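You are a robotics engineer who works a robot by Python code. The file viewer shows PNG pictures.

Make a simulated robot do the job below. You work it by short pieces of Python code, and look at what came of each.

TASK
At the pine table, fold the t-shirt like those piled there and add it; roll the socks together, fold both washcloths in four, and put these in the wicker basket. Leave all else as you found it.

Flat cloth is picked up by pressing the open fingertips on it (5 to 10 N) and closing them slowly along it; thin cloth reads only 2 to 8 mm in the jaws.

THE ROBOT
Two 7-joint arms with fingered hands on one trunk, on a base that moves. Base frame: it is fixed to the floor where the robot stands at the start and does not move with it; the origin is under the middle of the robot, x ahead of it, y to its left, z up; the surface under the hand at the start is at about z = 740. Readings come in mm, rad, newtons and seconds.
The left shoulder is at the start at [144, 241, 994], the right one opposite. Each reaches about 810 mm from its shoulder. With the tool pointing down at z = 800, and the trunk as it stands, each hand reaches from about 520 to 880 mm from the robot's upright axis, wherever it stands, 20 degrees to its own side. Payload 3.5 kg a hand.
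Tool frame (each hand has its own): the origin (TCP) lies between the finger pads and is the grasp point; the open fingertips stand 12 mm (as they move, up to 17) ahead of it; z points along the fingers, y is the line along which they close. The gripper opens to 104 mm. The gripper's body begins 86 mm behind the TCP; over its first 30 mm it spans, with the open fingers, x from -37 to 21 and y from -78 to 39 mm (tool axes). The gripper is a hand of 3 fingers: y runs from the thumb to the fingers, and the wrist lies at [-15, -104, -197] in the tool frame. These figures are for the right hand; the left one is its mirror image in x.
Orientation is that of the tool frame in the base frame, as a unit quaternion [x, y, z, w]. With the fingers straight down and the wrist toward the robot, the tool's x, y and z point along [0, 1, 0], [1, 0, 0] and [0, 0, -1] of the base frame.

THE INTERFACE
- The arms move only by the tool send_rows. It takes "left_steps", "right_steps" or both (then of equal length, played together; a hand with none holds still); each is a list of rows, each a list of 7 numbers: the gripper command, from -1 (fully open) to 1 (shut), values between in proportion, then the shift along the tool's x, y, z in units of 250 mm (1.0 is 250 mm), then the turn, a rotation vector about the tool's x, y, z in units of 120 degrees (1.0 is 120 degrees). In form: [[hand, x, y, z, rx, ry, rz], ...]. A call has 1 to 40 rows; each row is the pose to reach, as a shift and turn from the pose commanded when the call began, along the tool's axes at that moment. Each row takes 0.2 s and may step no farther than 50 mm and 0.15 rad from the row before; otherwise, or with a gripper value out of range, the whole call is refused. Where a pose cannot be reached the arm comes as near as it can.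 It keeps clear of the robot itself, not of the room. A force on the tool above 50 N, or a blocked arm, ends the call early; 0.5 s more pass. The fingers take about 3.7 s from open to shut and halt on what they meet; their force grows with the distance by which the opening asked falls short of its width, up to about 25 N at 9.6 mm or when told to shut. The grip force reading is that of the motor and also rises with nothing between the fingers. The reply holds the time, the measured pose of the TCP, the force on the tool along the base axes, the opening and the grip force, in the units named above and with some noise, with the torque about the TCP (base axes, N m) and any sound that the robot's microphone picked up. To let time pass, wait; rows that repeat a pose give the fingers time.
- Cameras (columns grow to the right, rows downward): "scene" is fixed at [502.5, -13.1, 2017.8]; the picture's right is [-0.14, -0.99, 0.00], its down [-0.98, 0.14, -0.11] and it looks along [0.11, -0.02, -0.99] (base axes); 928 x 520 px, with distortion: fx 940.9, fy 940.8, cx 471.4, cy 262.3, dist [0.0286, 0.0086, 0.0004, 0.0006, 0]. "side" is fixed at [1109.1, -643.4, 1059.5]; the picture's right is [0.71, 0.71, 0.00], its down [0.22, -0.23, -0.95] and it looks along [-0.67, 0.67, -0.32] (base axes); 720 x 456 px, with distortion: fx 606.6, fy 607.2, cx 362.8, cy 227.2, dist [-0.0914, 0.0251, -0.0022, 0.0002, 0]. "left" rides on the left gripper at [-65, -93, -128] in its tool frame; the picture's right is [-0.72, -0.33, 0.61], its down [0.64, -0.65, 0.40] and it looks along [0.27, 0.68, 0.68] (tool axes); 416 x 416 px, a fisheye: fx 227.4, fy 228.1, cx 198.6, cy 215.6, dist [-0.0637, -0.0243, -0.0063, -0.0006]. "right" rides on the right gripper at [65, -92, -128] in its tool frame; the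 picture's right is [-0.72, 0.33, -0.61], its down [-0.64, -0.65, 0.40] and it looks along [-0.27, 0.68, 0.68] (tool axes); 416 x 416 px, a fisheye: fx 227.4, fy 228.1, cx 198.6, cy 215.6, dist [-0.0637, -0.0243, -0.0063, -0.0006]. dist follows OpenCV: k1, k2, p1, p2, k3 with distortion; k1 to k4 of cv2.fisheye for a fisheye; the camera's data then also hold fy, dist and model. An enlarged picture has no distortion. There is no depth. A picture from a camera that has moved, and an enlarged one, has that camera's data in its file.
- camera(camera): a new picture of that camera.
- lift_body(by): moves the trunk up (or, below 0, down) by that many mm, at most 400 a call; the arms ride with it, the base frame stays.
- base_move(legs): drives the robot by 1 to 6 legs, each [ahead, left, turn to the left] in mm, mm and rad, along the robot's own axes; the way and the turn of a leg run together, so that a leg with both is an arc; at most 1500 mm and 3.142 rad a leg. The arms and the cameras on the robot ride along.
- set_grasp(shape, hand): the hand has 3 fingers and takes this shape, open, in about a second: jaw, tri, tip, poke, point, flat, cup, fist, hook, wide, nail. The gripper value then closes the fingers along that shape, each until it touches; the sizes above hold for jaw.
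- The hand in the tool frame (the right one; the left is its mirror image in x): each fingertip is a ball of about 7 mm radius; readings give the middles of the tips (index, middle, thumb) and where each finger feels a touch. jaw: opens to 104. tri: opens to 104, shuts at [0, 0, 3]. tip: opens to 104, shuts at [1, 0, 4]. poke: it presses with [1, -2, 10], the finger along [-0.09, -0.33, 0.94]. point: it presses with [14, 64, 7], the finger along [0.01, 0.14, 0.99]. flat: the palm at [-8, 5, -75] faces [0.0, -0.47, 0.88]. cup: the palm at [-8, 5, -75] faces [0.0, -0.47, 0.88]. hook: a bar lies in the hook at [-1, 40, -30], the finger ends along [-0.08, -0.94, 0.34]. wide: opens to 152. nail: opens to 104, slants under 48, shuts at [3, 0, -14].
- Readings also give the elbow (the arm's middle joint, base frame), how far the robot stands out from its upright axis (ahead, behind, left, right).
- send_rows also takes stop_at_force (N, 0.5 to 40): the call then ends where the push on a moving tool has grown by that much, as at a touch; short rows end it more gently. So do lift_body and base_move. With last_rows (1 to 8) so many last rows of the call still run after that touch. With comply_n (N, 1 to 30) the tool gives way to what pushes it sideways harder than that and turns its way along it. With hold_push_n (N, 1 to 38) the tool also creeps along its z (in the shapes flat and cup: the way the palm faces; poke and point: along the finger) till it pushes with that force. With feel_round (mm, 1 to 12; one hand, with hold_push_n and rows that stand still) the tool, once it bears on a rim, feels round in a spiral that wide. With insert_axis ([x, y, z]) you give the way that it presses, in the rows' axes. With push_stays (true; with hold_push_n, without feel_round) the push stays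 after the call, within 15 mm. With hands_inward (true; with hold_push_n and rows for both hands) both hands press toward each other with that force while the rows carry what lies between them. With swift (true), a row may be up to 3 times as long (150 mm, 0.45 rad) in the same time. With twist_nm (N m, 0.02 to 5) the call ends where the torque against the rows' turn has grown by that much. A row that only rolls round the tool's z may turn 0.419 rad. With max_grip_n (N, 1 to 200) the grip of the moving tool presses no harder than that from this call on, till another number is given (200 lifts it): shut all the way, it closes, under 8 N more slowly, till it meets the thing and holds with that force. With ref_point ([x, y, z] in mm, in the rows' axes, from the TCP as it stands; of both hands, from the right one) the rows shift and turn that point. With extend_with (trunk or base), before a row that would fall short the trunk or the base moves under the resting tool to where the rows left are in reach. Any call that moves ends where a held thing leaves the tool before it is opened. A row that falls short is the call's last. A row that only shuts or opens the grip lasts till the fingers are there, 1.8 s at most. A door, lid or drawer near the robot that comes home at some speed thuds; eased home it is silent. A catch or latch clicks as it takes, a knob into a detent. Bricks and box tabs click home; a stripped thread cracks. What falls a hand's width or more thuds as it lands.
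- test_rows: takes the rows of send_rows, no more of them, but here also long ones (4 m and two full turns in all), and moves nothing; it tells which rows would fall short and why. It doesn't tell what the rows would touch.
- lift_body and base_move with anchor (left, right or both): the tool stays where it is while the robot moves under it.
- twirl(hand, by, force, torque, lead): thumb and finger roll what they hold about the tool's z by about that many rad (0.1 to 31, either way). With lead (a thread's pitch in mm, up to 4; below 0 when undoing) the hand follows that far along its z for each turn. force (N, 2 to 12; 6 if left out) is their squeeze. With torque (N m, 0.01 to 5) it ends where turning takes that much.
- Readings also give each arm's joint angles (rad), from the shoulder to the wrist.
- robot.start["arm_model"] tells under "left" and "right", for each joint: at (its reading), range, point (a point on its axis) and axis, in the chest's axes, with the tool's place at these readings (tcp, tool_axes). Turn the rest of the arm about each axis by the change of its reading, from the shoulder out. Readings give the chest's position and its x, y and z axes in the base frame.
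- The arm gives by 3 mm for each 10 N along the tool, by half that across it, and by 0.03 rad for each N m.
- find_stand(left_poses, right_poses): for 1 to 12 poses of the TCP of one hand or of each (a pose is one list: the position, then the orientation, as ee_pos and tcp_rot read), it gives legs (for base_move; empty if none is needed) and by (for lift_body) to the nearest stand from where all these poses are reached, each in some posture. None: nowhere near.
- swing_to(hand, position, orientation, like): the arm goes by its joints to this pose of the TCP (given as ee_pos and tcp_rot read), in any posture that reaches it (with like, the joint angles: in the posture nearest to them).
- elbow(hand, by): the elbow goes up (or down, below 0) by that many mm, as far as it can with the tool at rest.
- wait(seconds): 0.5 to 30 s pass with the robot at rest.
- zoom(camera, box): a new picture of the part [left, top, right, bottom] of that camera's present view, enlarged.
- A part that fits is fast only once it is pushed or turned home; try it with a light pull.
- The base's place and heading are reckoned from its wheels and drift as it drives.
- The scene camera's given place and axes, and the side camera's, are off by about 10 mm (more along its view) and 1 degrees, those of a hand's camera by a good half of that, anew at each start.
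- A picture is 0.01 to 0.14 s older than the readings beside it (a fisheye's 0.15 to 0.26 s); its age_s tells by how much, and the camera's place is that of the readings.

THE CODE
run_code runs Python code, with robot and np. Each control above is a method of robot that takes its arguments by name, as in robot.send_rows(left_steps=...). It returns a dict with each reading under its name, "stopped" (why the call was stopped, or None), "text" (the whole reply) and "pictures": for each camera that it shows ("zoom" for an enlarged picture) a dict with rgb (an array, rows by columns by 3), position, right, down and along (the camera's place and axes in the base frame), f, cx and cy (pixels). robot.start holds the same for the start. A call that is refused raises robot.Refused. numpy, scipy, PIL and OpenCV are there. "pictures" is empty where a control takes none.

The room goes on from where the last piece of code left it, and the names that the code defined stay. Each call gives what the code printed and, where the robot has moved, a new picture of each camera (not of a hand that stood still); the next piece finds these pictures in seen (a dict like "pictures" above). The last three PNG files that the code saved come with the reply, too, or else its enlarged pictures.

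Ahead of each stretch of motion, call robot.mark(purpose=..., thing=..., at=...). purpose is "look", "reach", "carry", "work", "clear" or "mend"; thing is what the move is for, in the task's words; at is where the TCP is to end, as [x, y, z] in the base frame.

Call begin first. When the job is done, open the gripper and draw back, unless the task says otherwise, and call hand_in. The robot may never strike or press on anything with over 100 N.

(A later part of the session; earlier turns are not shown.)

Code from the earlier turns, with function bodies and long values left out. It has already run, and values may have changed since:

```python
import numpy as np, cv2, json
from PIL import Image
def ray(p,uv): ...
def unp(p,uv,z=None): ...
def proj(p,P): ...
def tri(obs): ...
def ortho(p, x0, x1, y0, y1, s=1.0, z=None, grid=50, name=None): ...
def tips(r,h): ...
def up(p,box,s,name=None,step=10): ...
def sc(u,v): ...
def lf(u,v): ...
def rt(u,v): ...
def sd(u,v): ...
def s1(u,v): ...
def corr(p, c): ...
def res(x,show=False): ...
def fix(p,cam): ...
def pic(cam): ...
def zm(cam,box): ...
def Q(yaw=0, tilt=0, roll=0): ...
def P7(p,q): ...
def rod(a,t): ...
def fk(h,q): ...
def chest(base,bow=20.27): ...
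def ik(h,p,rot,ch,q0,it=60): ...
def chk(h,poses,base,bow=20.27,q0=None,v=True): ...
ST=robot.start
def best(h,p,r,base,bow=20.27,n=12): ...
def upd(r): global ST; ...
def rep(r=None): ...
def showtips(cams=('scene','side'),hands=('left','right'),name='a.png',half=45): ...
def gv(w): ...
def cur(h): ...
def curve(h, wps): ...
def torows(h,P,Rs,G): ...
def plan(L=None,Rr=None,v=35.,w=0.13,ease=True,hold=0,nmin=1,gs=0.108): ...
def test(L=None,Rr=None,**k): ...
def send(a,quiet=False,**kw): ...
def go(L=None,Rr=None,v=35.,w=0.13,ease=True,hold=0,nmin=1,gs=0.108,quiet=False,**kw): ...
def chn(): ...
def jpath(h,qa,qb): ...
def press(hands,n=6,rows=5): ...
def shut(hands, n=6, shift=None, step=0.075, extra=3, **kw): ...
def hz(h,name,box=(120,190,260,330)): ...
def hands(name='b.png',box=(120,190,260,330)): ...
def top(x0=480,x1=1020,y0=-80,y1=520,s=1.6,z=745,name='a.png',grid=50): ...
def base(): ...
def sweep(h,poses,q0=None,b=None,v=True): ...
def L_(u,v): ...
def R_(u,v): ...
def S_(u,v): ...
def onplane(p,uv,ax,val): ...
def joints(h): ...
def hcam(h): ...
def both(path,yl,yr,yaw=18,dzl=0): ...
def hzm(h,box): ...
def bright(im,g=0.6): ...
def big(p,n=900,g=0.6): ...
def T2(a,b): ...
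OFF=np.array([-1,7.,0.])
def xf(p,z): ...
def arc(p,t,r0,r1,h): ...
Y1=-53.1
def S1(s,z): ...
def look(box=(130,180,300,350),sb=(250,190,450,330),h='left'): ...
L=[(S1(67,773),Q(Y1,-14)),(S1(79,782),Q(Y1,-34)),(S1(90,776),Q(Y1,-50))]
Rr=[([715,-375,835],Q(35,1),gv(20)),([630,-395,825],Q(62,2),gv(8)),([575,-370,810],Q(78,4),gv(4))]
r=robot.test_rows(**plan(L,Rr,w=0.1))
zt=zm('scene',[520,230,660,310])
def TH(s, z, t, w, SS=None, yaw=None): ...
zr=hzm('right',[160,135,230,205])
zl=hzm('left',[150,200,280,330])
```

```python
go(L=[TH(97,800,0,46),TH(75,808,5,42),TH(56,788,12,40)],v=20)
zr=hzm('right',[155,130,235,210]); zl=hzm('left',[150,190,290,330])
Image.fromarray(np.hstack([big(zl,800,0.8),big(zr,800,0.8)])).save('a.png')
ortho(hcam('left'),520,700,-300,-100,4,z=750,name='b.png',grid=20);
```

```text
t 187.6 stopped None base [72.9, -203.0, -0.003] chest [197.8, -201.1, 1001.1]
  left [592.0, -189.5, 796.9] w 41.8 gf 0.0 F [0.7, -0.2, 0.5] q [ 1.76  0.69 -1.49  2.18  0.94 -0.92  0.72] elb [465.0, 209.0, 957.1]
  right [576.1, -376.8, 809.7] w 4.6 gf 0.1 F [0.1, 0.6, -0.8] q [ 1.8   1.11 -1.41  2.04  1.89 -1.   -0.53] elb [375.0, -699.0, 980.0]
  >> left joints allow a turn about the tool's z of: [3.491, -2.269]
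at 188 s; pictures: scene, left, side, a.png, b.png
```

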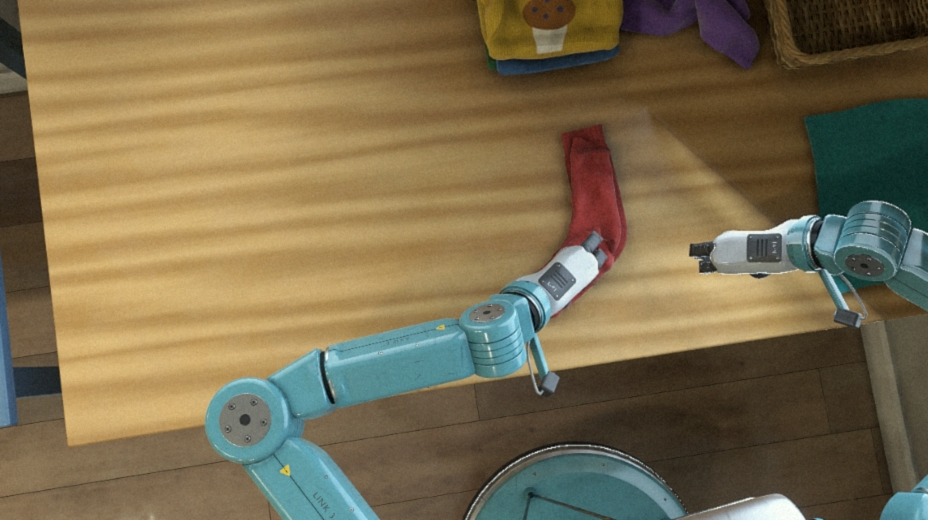

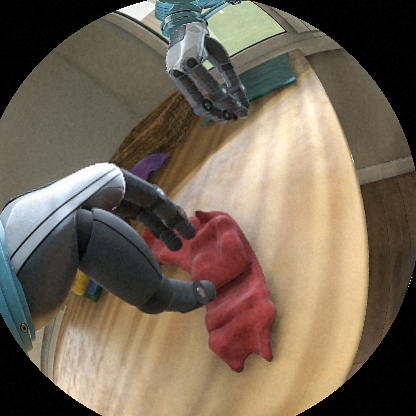

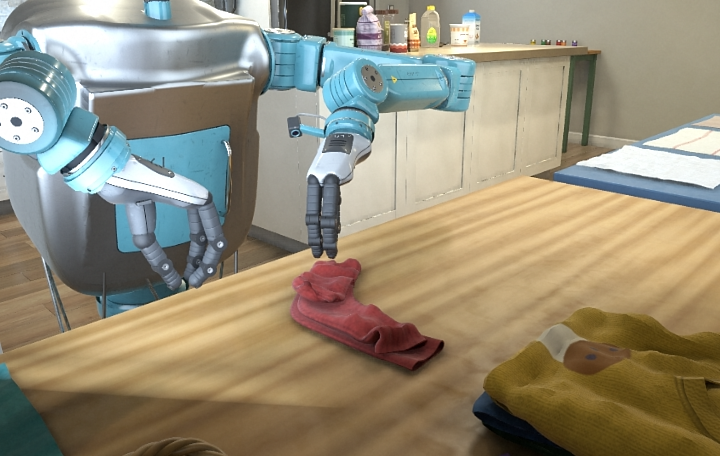

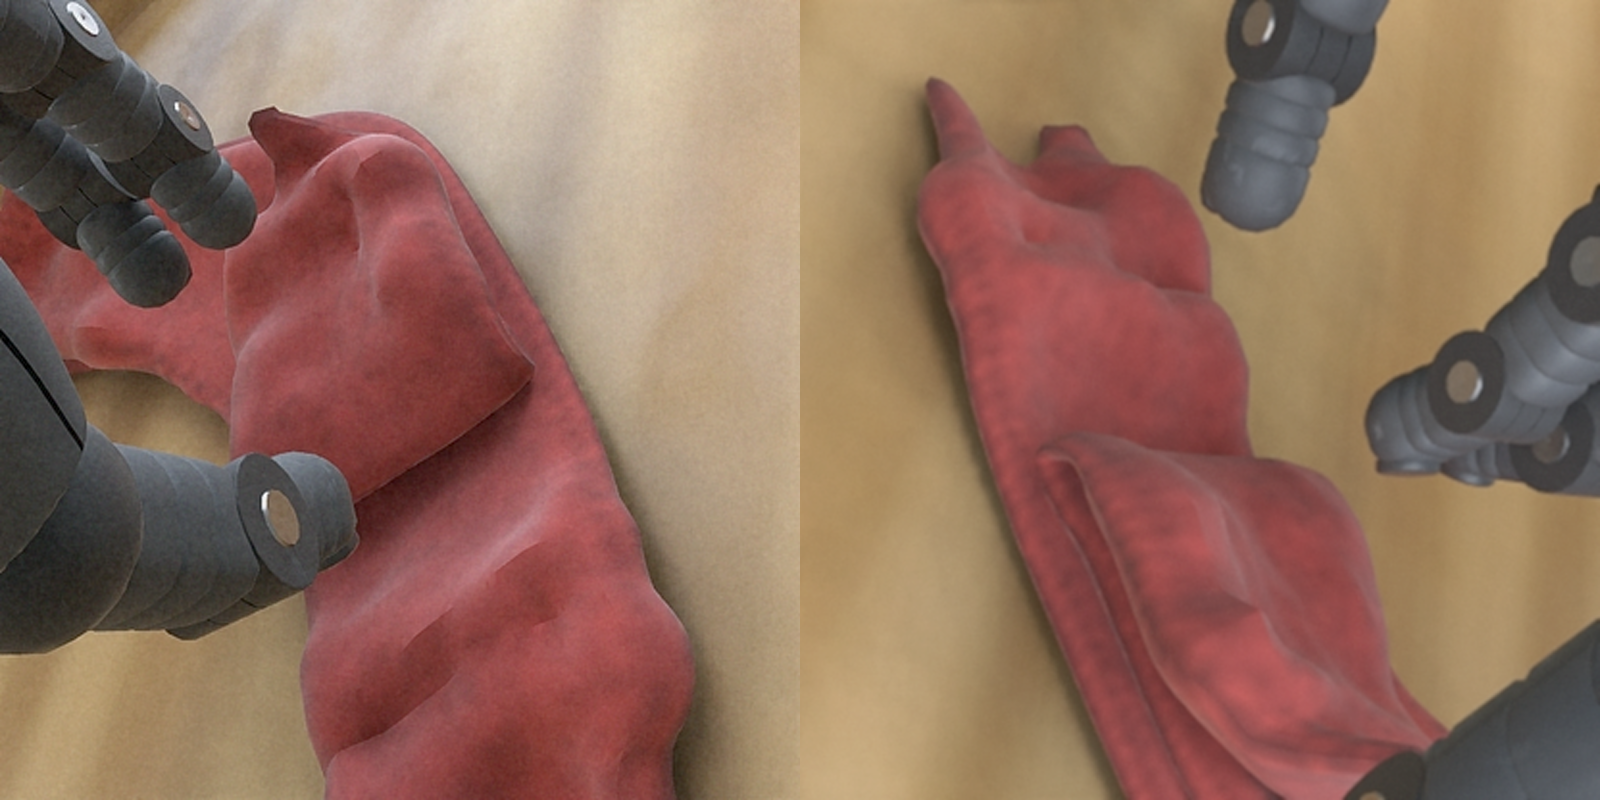

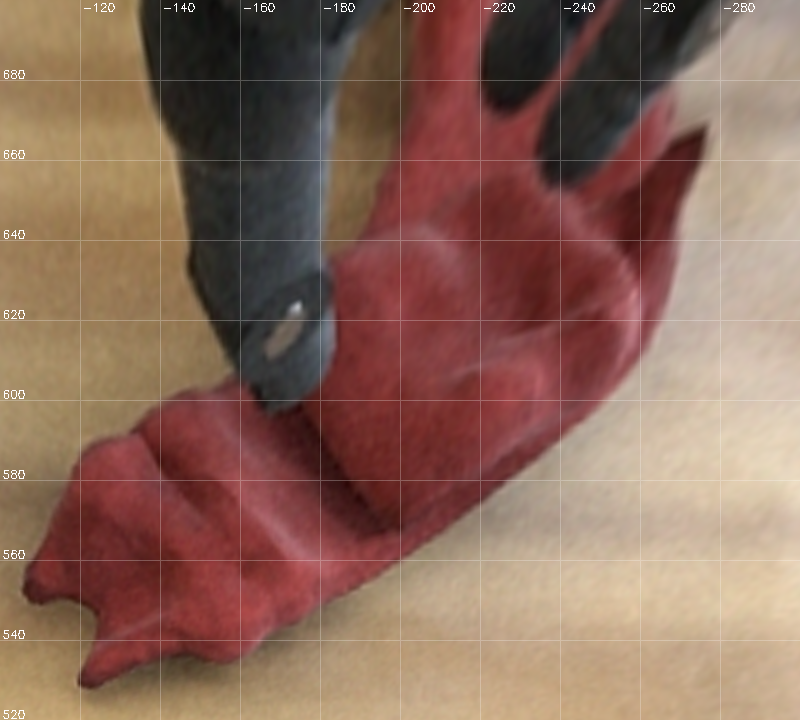

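```python
N0=np.array([543,-117,0.])
robot.mark(purpose='mend',thing='socks, lower toe',at=list(S1(28,752)))
go(L=[(S1(35,790),Q(Y1,5),gv(28)),(S1(26,760),Q(Y1,1),gv(26))],v=20,quiet=True)
press(['left'],n=6,rows=4)
shut(['left'],n=6,shift={'left':8},extra=4)
robot.mark(purpose='work',thing='socks (roll)',at=list(S1(116,776)))
go(L=[(S1(42,778),Q(Y1,-6)),(S1(68,797),Q(Y1,-18)),(S1(98,793),Q(Y1,-30)),(S1(117,777),Q(Y1,-36))],v=14,w=0.1)
def prof(rb=(155,130,235,210),lb=(150,190,290,330)):
    global zl,zr
    zr=hzm('right',list(rb)); zl=hzm('left',list(lb))
    Image.fromarray(np.hstack([big(zl,800,0.8),big(zr,800,0.8)])).save('a.png')
prof()
```

```text
t 190.1 stopped None base [72.9, -203.0, -0.003] chest [197.6, -201.0, 1001.0]
  left [560.0, -145.5, 752.5] w 26.7 gf 0.0 F [-0.1, 0.7, 4.6] q [ 1.76  0.76 -1.57  2.24  1.01 -1.    0.67] elb [453.0, 226.0, 955.0]
  right [575.9, -376.6, 809.9] w 4.6 gf 0.1 F [0.0, 0.5, -0.8] q [ 1.8   1.11 -1.41  2.04  1.89 -1.   -0.53] elb [375.0, -699.0, 979.0]
  >> left joints allow a turn about the tool's z of: [3.491, -2.269]
t 192.8 stopped None base [72.9, -203.0, -0.003] chest [197.5, -201.1, 1000.9]
  left [564.1, -152.6, 751.7] w 5.2 gf 25.0 F [-1.1, -1.0, 6.6] q [ 1.76  0.73 -1.57  2.21  1.02 -1.    0.67] elb [458.0, 218.0, 954.0]
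  right [575.8, -376.7, 809.9] w 4.6 gf 0.2 F [0.0, 0.7, -0.8] q [ 1.8   1.11 -1.41  2.04  1.89 -1.   -0.53] elb [375.0, -699.0, 979.0]
  >> left joints allow a turn about the tool's z of: [3.491, -2.269]
t 195.2 stopped None base [72.9, -203.0, -0.003] chest [197.9, -201.1, 1000.8]
  left [614.5, -216.8, 773.9] w 4.8 gf 24.7 F [-0.7, 0.0, 1.4] q [ 1.94  0.02 -1.6   1.22  1.59 -1.54  0.28] elb [519.0, 16.0, 999.0]
  right [576.1, -376.6, 809.8] w 4.6 gf 0.1 F [0.2, 0.9, -0.8] q [ 1.8   1.11 -1.41  2.04  1.89 -1.   -0.53] elb [375.0, -699.0, 979.0]
  >> left joints allow a turn about the tool's z of: [0.873, -1.222]
at 195 s; pictures: scene, left, side, a.png
```

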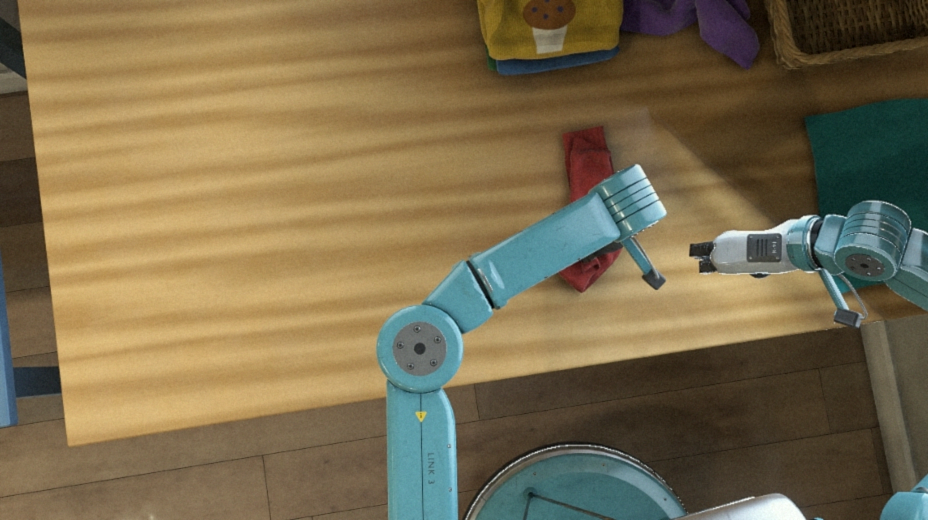

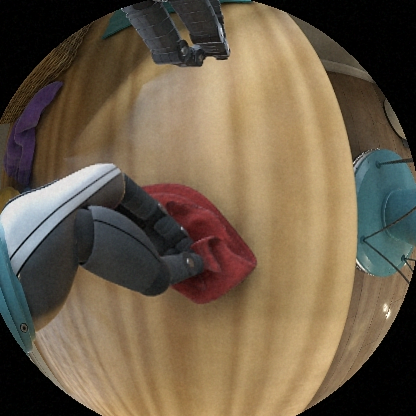

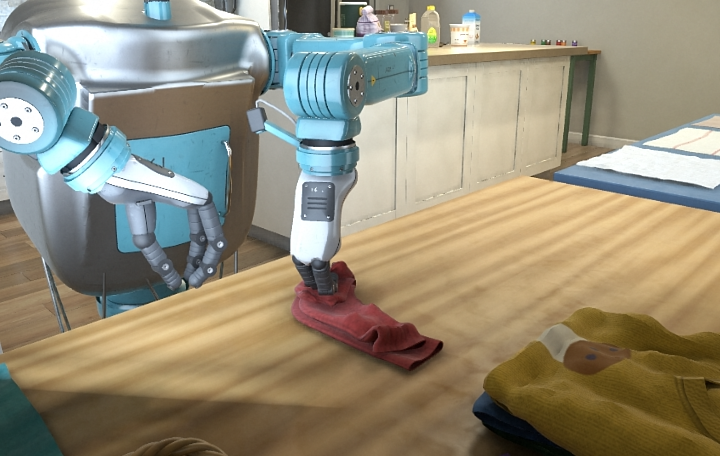

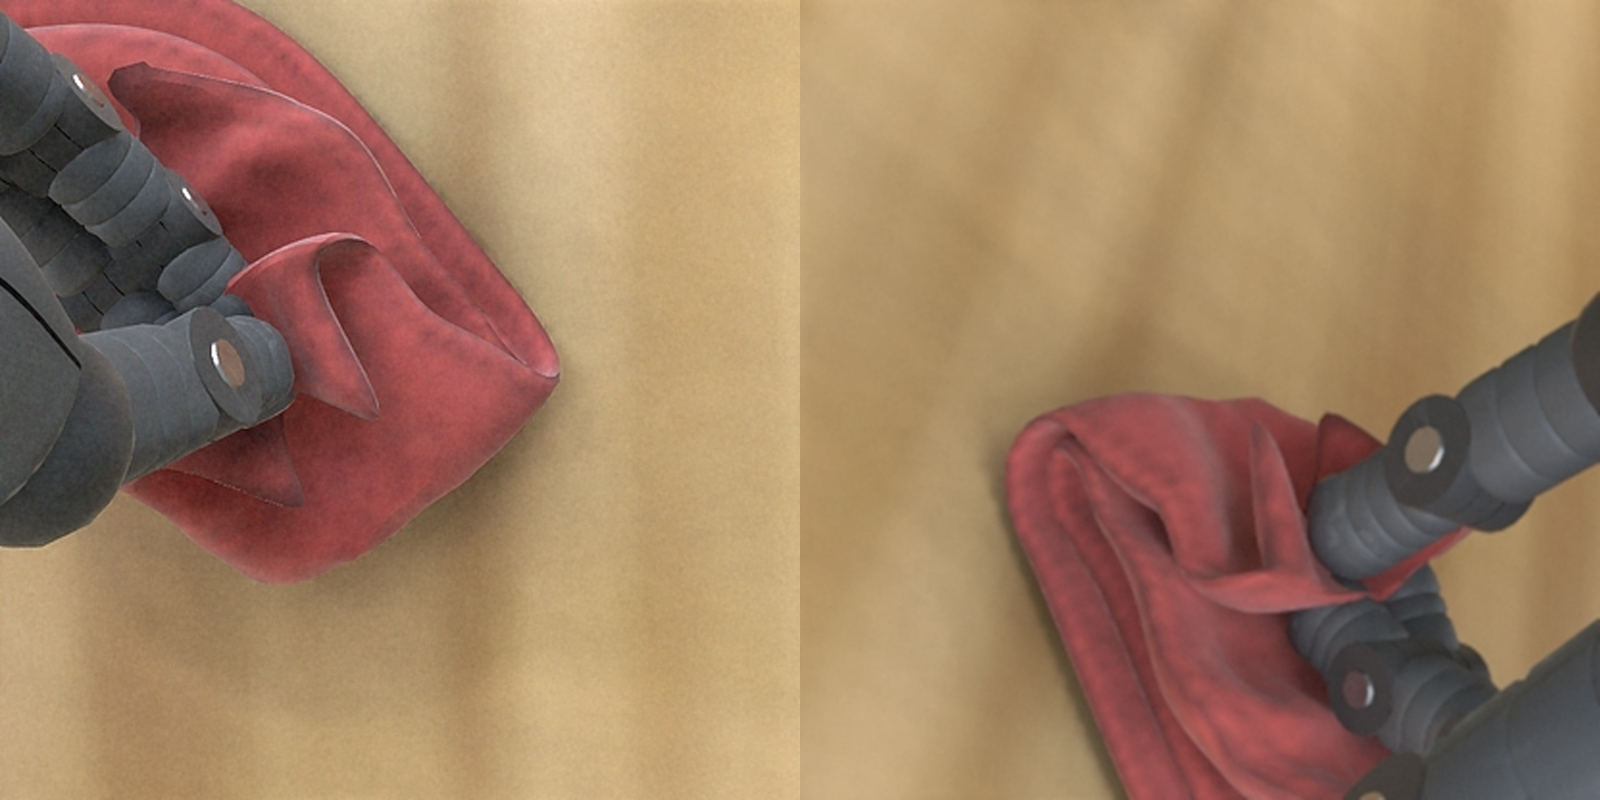

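```python
go(L=[TH(116,775,-26,8),TH(124,770,-14,20),TH(138,767,-4,26),TH(150,768,0,30),TH(156,790,0,34)],w=0.08,v=9,gs=0.07,quiet=True)
go(L=[TH(130,812,4,38),TH(75,812,10,40),TH(54,790,14,40)],v=22)
prof()
ortho(hcam('left'),520,700,-300,-100,4,z=755,name='b.png',grid=20);
```

```text
t 200.4 stopped None base [72.9, -203.0, -0.003] chest [198.3, -201.0, 1000.2]
  left [591.7, -187.6, 799.5] w 39.3 gf 0.0 F [0.2, 0.1, 0.5] q [ 1.77  0.71 -1.5   2.2   0.9  -0.89  0.75] elb [462.0, 215.0, 957.0]
  right [576.1, -376.8, 809.7] w 4.6 gf 0.1 F [0.0, 0.9, -0.5] q [ 1.8   1.11 -1.41  2.04  1.89 -1.   -0.53] elb [375.0, -699.0, 979.0]
  >> left joints allow a turn about the tool's z of: [3.491, -2.269]
at 200 s; pictures: scene, left, side, a.png, b.png
```

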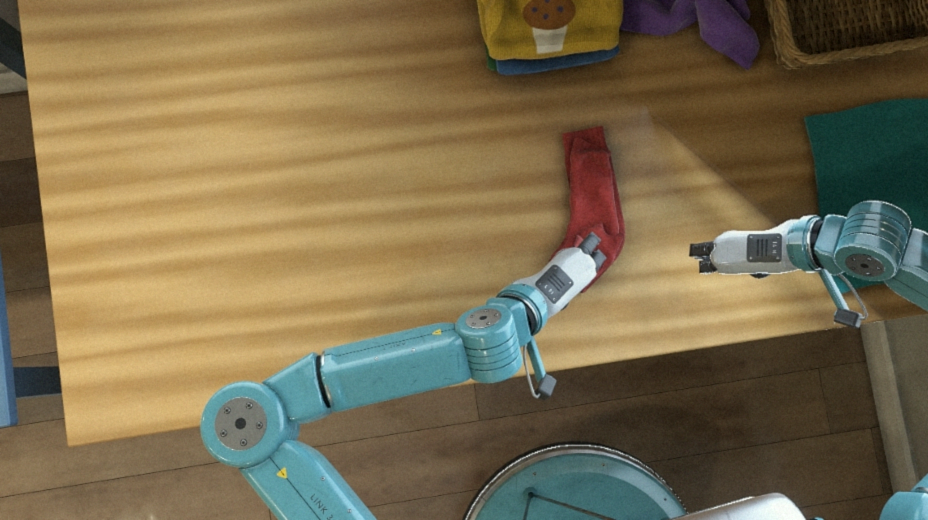

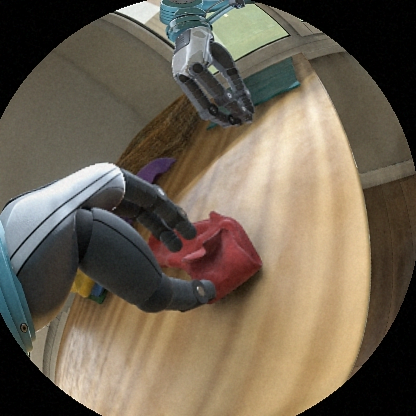

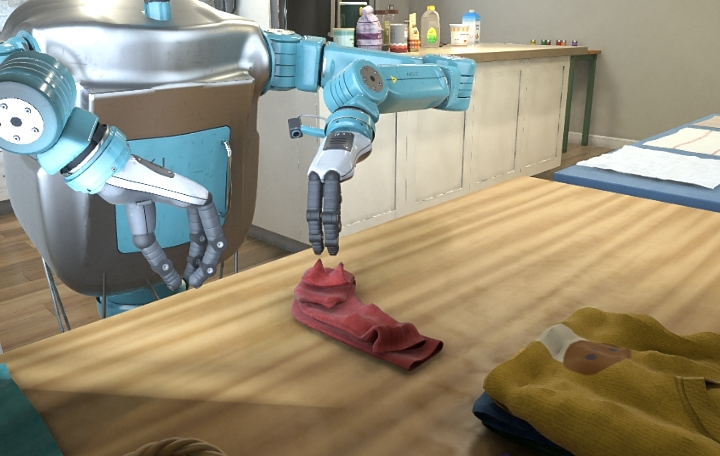

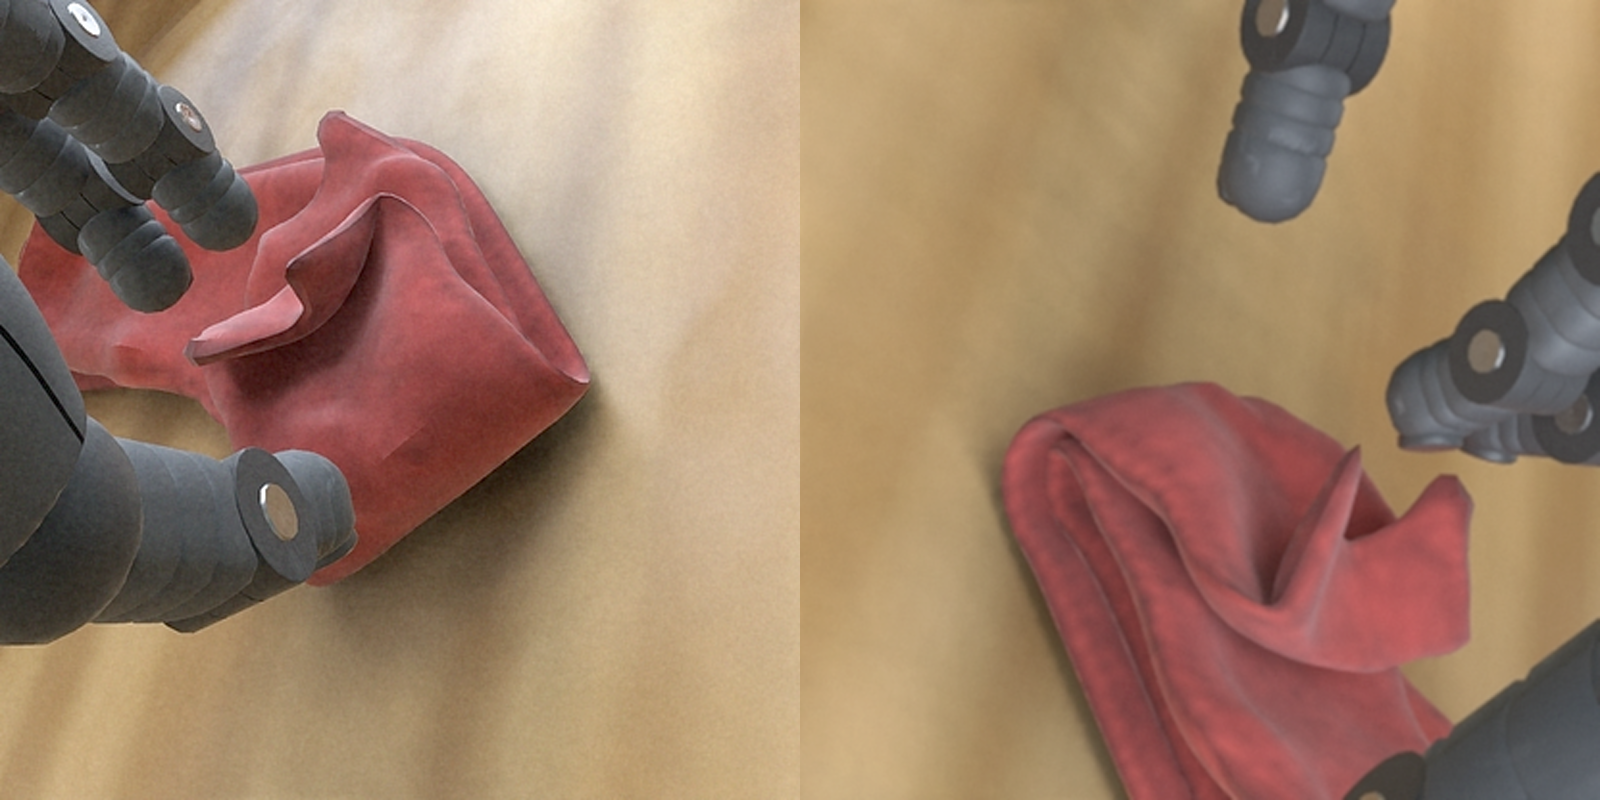

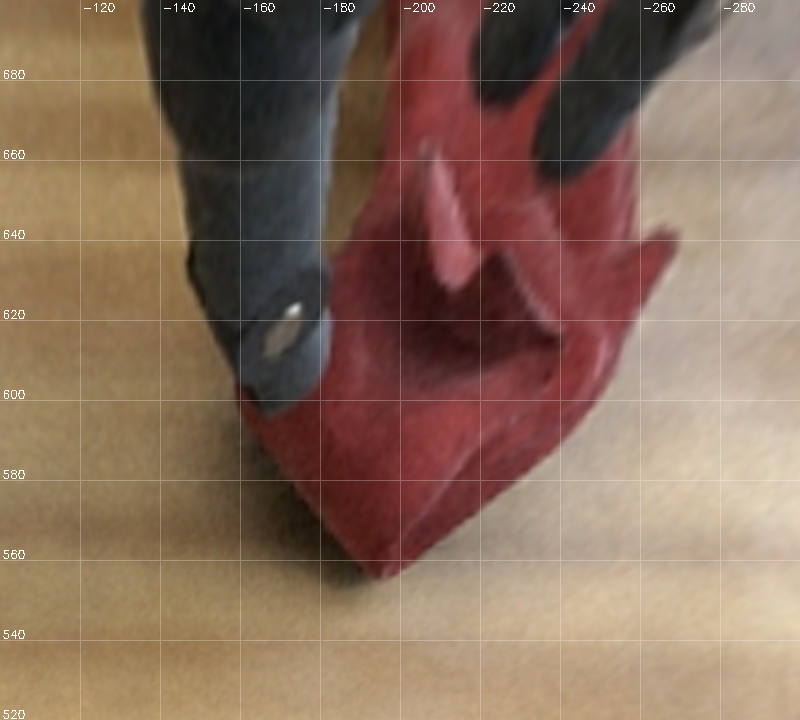

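```python
robot.mark(purpose='reach',thing='socks (roll)',at=list(S1(82,755)))
go(L=[TH(57,752,12,34)],v=14,quiet=True)
press(['left'],n=4,rows=4); print(tips(ST,'left')+OFF)
robot.mark(purpose='work',thing='socks (roll)',at=[652,-232,778])
shut(['left'],n=4,shift={'left':11},extra=4)
prof()
```

```text
t 203.1 stopped None base [72.9, -203.0, -0.003] chest [198.1, -201.1, 1000.2]
  left [593.3, -189.1, 757.3] w 33.6 gf 0.1 F [-0.9, 0.3, 2.3] q [ 1.68  0.69 -1.54  2.15  0.82 -0.86  0.74] elb [461.0, 209.0, 934.0]
  right [576.0, -376.7, 809.7] w 4.6 gf 0.1 F [0.0, 0.9, -0.6] q [ 1.8   1.11 -1.41  2.04  1.89 -1.   -0.53] elb [375.0, -699.0, 979.0]
  >> left joints allow a turn about the tool's z of: [3.491, -2.269]
[[ 601.359 -205.07   758.455]
 [ 616.026 -194.461  758.094]
 [ 578.114 -163.212  749.173]]
t 206.1 stopped None base [72.9, -203.0, -0.003] chest [197.9, -201.1, 1000.3]
  left [599.9, -199.3, 755.2] w 4.8 gf 25.5 F [-0.9, -0.4, 4.5] q [ 1.68  0.65 -1.53  2.11  0.82 -0.86  0.73] elb [467.0, 199.0, 931.0]
  right [575.9, -376.7, 809.8] w 4.6 gf 0.1 F [0.0, 0.9, -0.6] q [ 1.8   1.11 -1.41  2.04  1.89 -1.   -0.53] elb [375.0, -699.0, 979.0]
  >> left joints allow a turn about the tool's z of: [3.491, -2.269]
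at 207 s; pictures: scene, left, side, a.png
```

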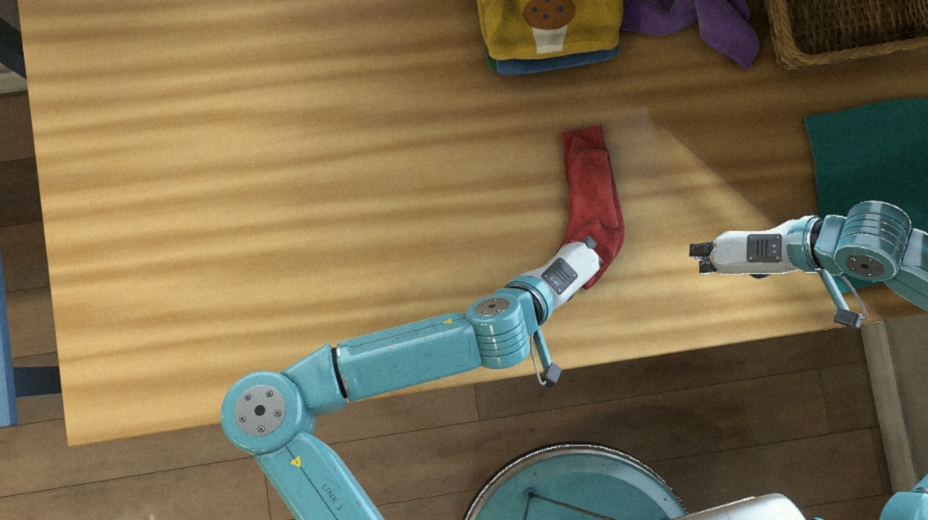

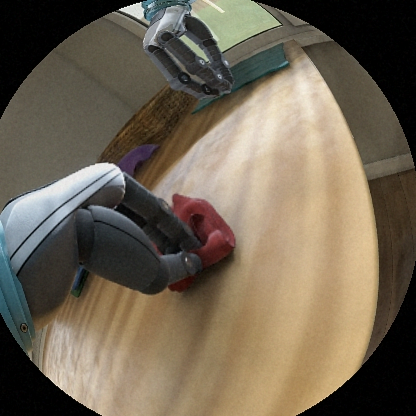

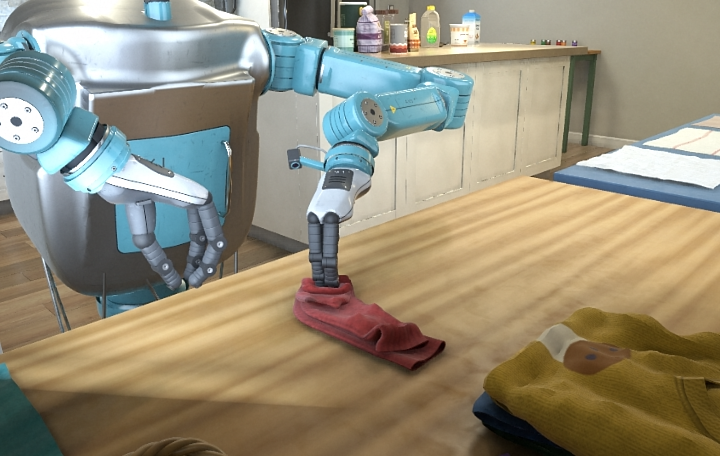

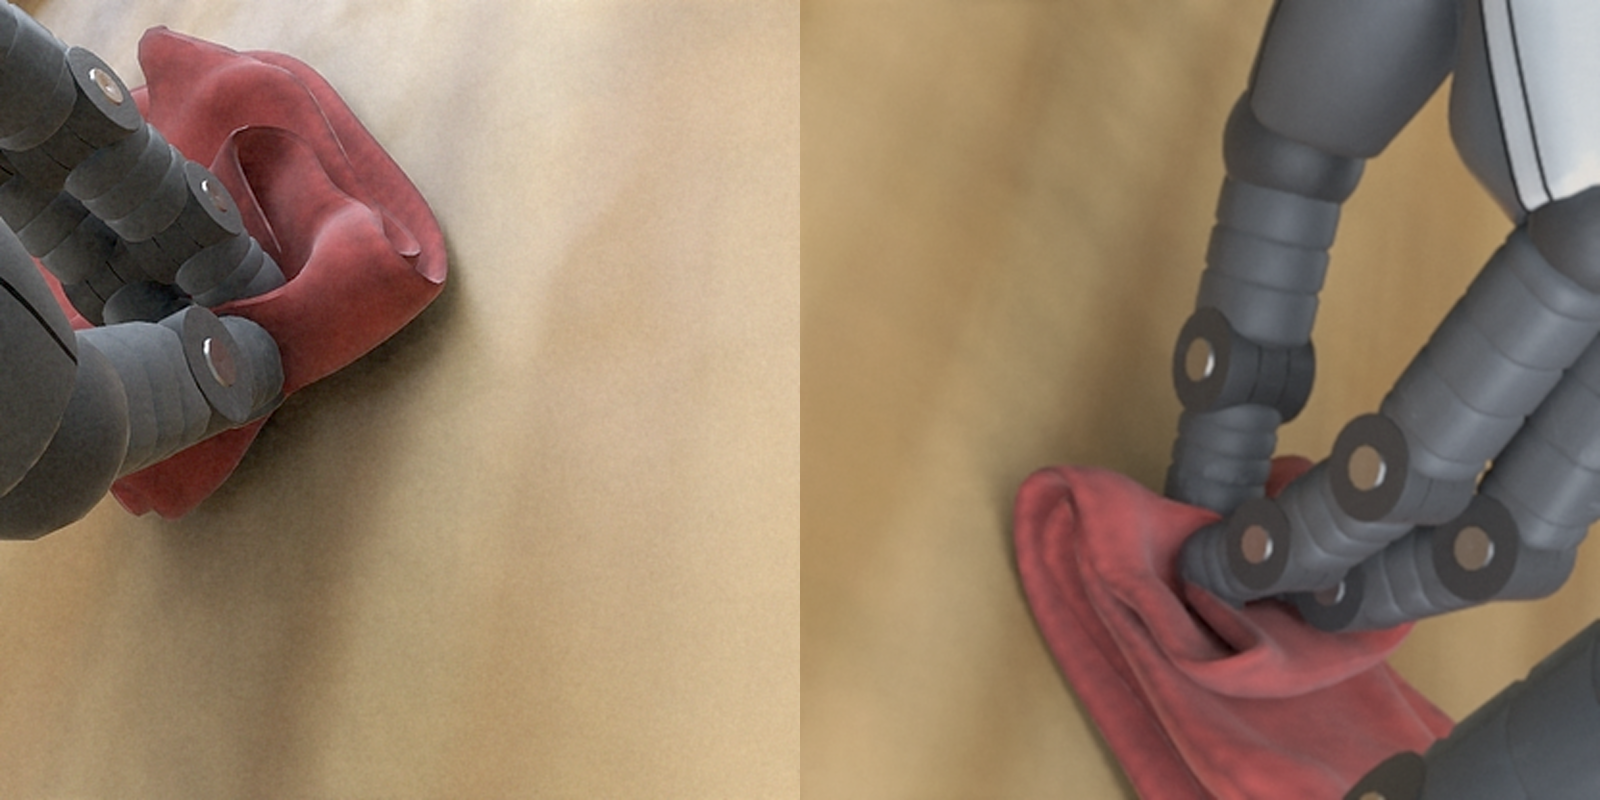

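```python
L=[(S1(100,778),Q(-52,0)),([618,-213,797],Q(-46,-14)),([640,-227,796],Q(-37,-28)),([655,-231,781],Q(-28,-40))]
r=robot.test_rows(**plan(L,None,v=14,w=0.1)); print(r['text'])
if 'every row' in r['text']:
    go(L,None,v=14,w=0.1); prof(rb=(165,145,245,225))
    Image.fromarray(robot.zoom(camera='side',box=[260,230,440,344])['pictures']['zoom']['rgb']).save('c.png')
```

```text
every row is in reach
left fingertips at the last pose, as now bent (base frame): [[658.0, -244.0, 770.0], [664.0, -231.0, 773.0], [654.0, -236.0, 780.0]]
t 209.9 stopped None base [72.9, -203.0, -0.003] chest [198.3, -200.9, 1000.2]
  left [655.9, -237.2, 779.8] w 2.9 gf 24.7 F [-1.0, -0.5, 1.5] q [ 1.93 -0.19 -1.56  0.7   1.58 -1.63  0.41] elb [508.0, -47.0, 995.0]
  right [576.1, -376.5, 809.8] w 4.6 gf 0.0 F [-0.2, 1.0, -0.6] q [ 1.81  1.11 -1.41  2.04  1.89 -1.   -0.53] elb [375.0, -699.0, 979.0]
  >> left joints allow a turn about the tool's z of: [0.524, -0.524]
at 212 s; pictures: scene, left, side, a.png, c.png
```

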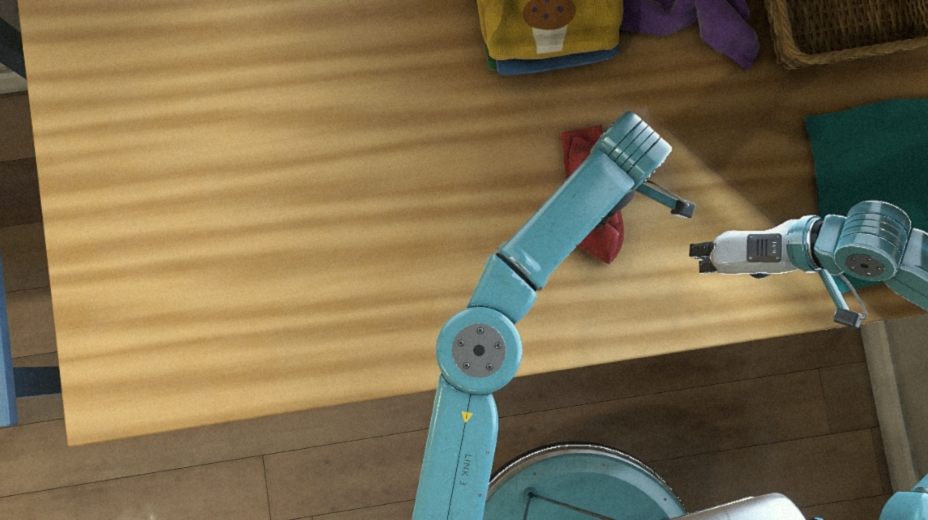

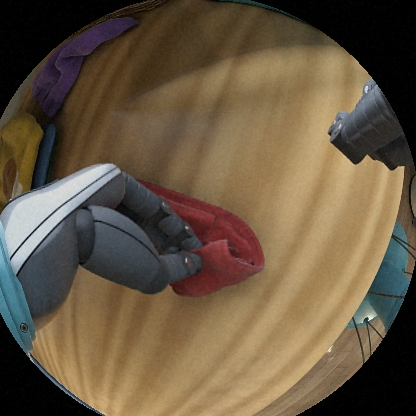

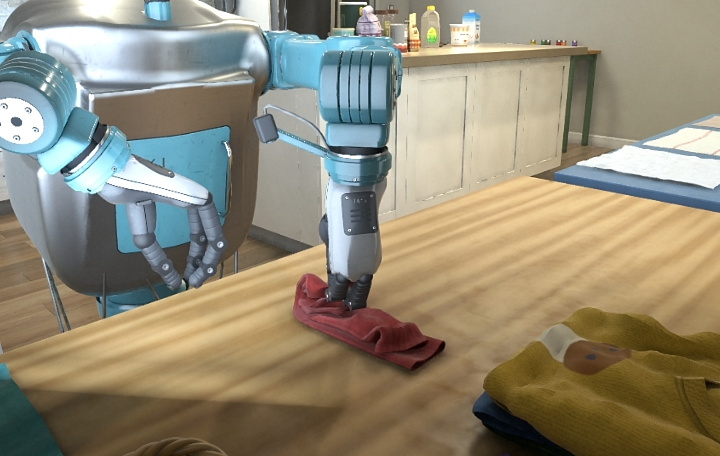

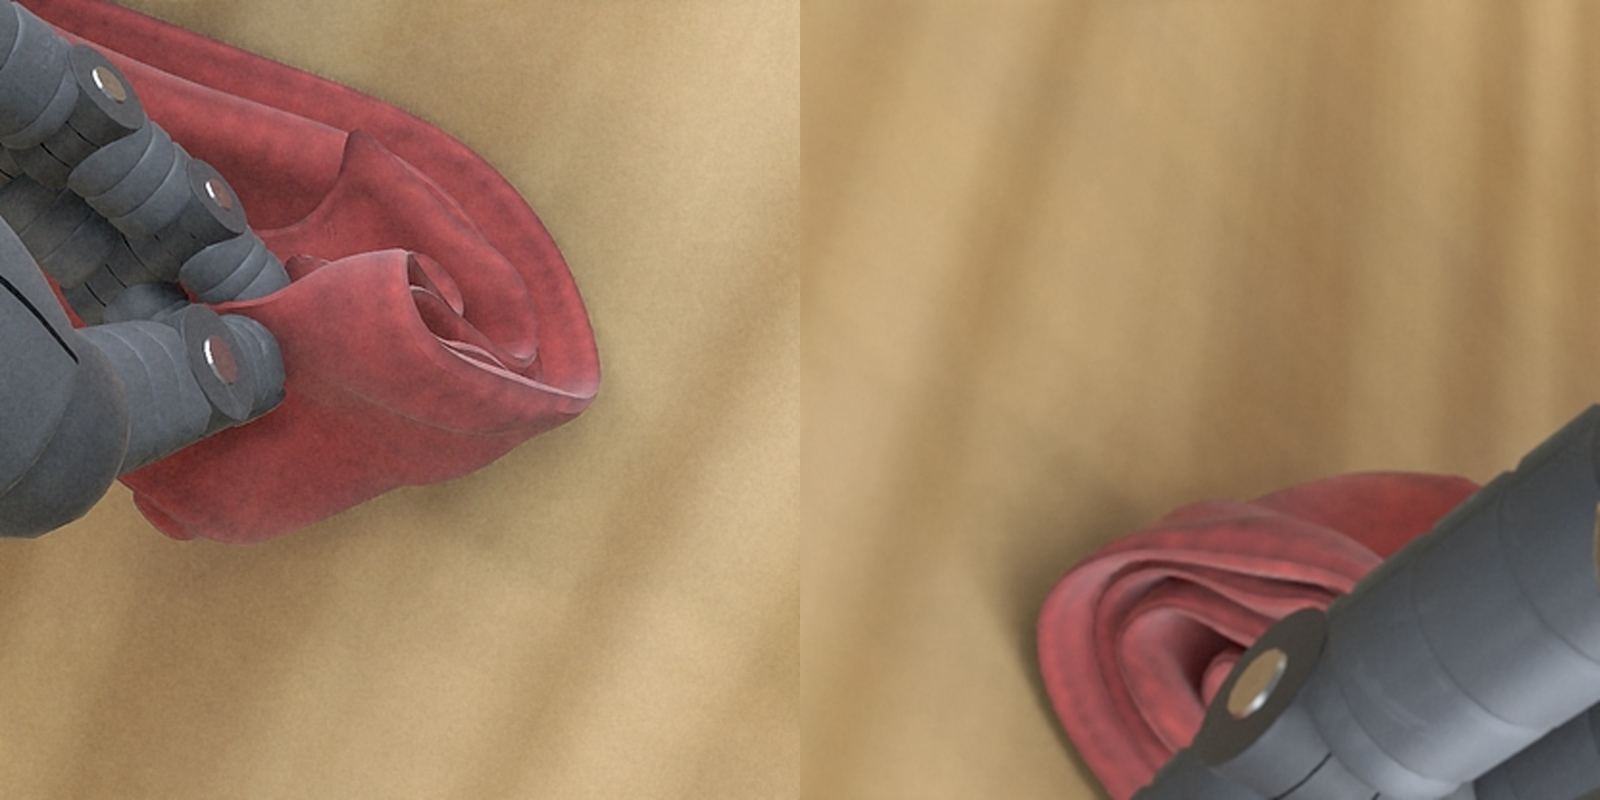

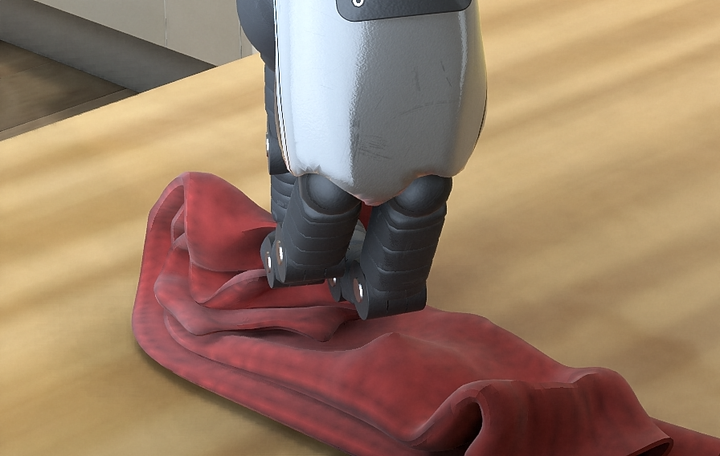

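```python
def S2(s,z): return np.array([s,-231-(s-655)*0.1,z])
def TH2(s,z,t,w,yaw=-15): return TH(s,z,t,w,S2,yaw)
L=[([668,-232,778],Q(-22,-34),1),TH2(665,776,-26,8,-20),TH2(665,771,-13,20,-17),TH2(664,766,0,24,-15)]
r=robot.test_rows(**plan(L,None,w=0.08,v=9,gs=0.07)); print(r['text'])
if 'every row' in r['text']:
    go(L,None,w=0.08,v=9,gs=0.07,hold=1); prof(rb=(165,145,245,225),lb=(150,210,300,360))
    Image.fromarray(robot.zoom(camera='side',box=[260,230,440,344])['pictures']['zoom']['rgb']).save('c.png')
```

```text
every row is in reach
left fingertips at the last pose, as now bent (base frame): [[692.0, -249.0, 764.0], [693.0, -232.0, 766.0], [682.0, -240.0, 767.0]]
t 215.1 stopped None base [72.9, -203.0, -0.003] chest [198.0, -201.2, 1000.7]
  left [684.8, -241.4, 768.9] w 23.3 gf 0.1 F [0.4, -0.6, 0.9] q [ 1.98  0.19 -1.72  1.62  0.98 -1.22  1.32] elb [519.0, 68.0, 1005.0]
  right [576.1, -376.8, 809.7] w 4.6 gf 0.1 F [-0.2, 0.9, -0.2] q [ 1.8   1.11 -1.41  2.04  1.89 -1.   -0.53] elb [375.0, -699.0, 979.0]
  >> left joints allow a turn about the tool's z of: [1.92, -1.396]
at 215 s; pictures: scene, left, side, a.png, c.png
```

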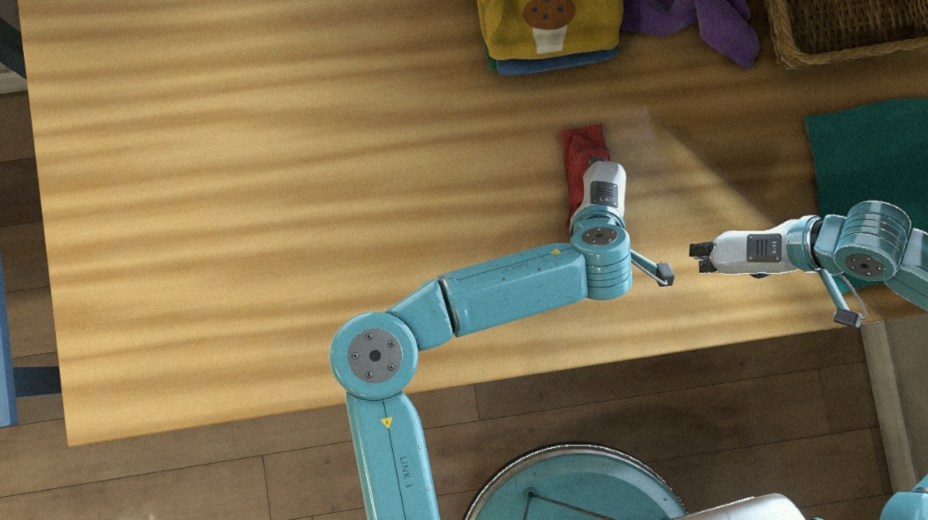

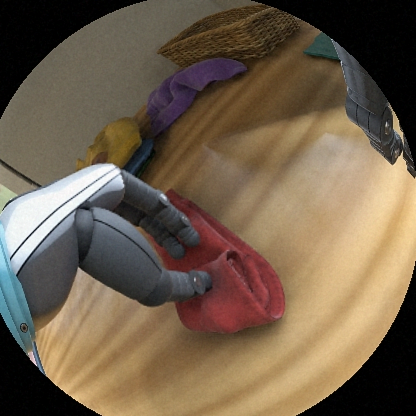

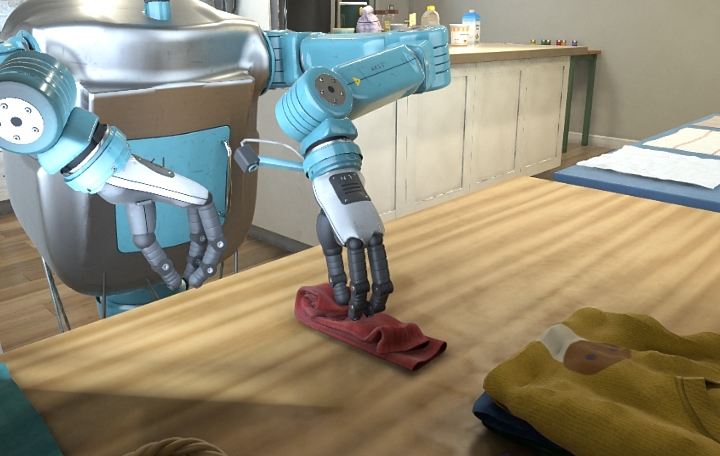

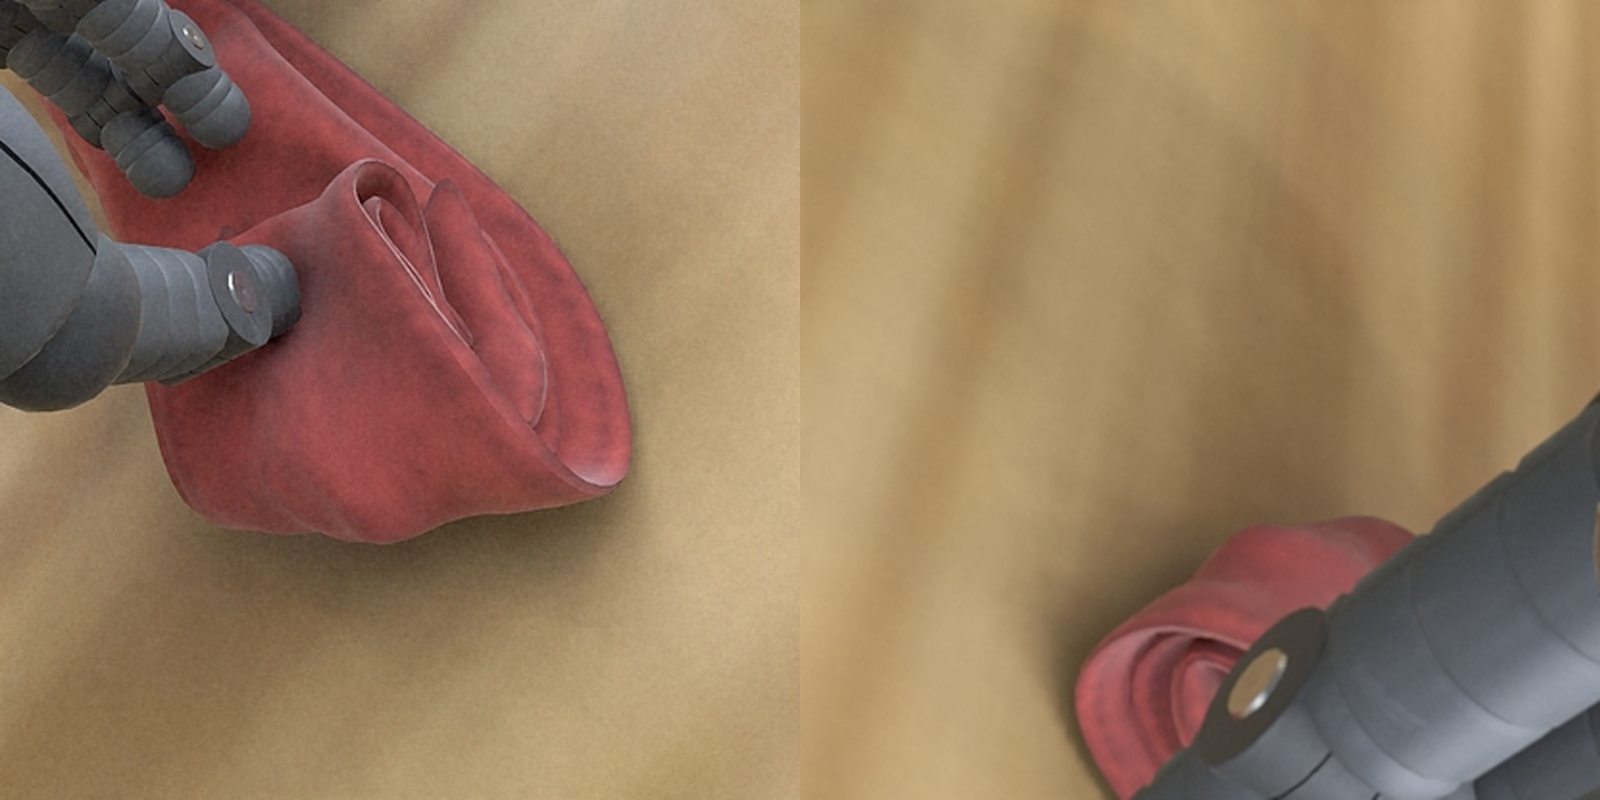

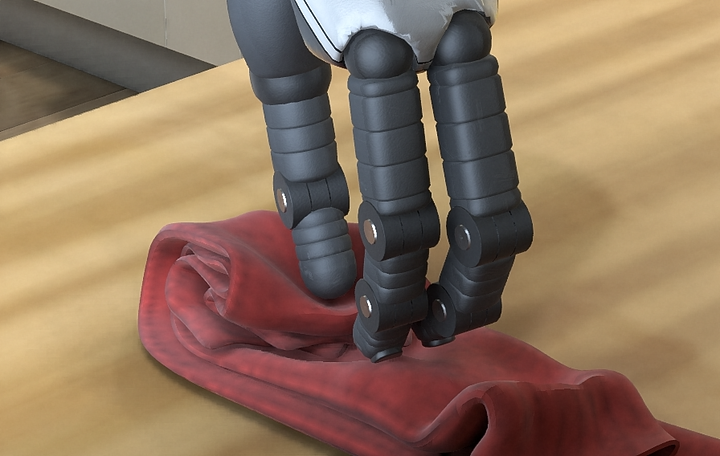

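```python
go(L=[TH2(664,786,4,30,-17)],v=6)
prof(rb=(165,145,245,225),lb=(150,210,300,360))
Image.fromarray(robot.zoom(camera='side',box=[260,230,440,344])['pictures']['zoom']['rgb']).save('c.png')
ortho(hcam('left'),580,800,-330,-130,4,z=752,name='b.png',grid=20);
```

```text
t 216.7 stopped None base [72.9, -203.0, -0.003] chest [198.0, -201.1, 1000.7]
  left [686.8, -241.1, 790.1] w 29.0 gf 0.0 F [-0.1, -0.2, 0.1] q [ 2.    0.23 -1.7   1.68  0.94 -1.2   1.32] elb [517.0, 80.0, 1012.0]
  right [576.1, -376.7, 809.6] w 4.6 gf 0.1 F [0.0, 0.9, -0.5] q [ 1.8   1.11 -1.41  2.04  1.89 -1.   -0.53] elb [375.0, -699.0, 979.0]
  >> left joints allow a turn about the tool's z of: [1.92, -1.571]
at 217 s; pictures: scene, left, side, a.png, c.png, b.png
```

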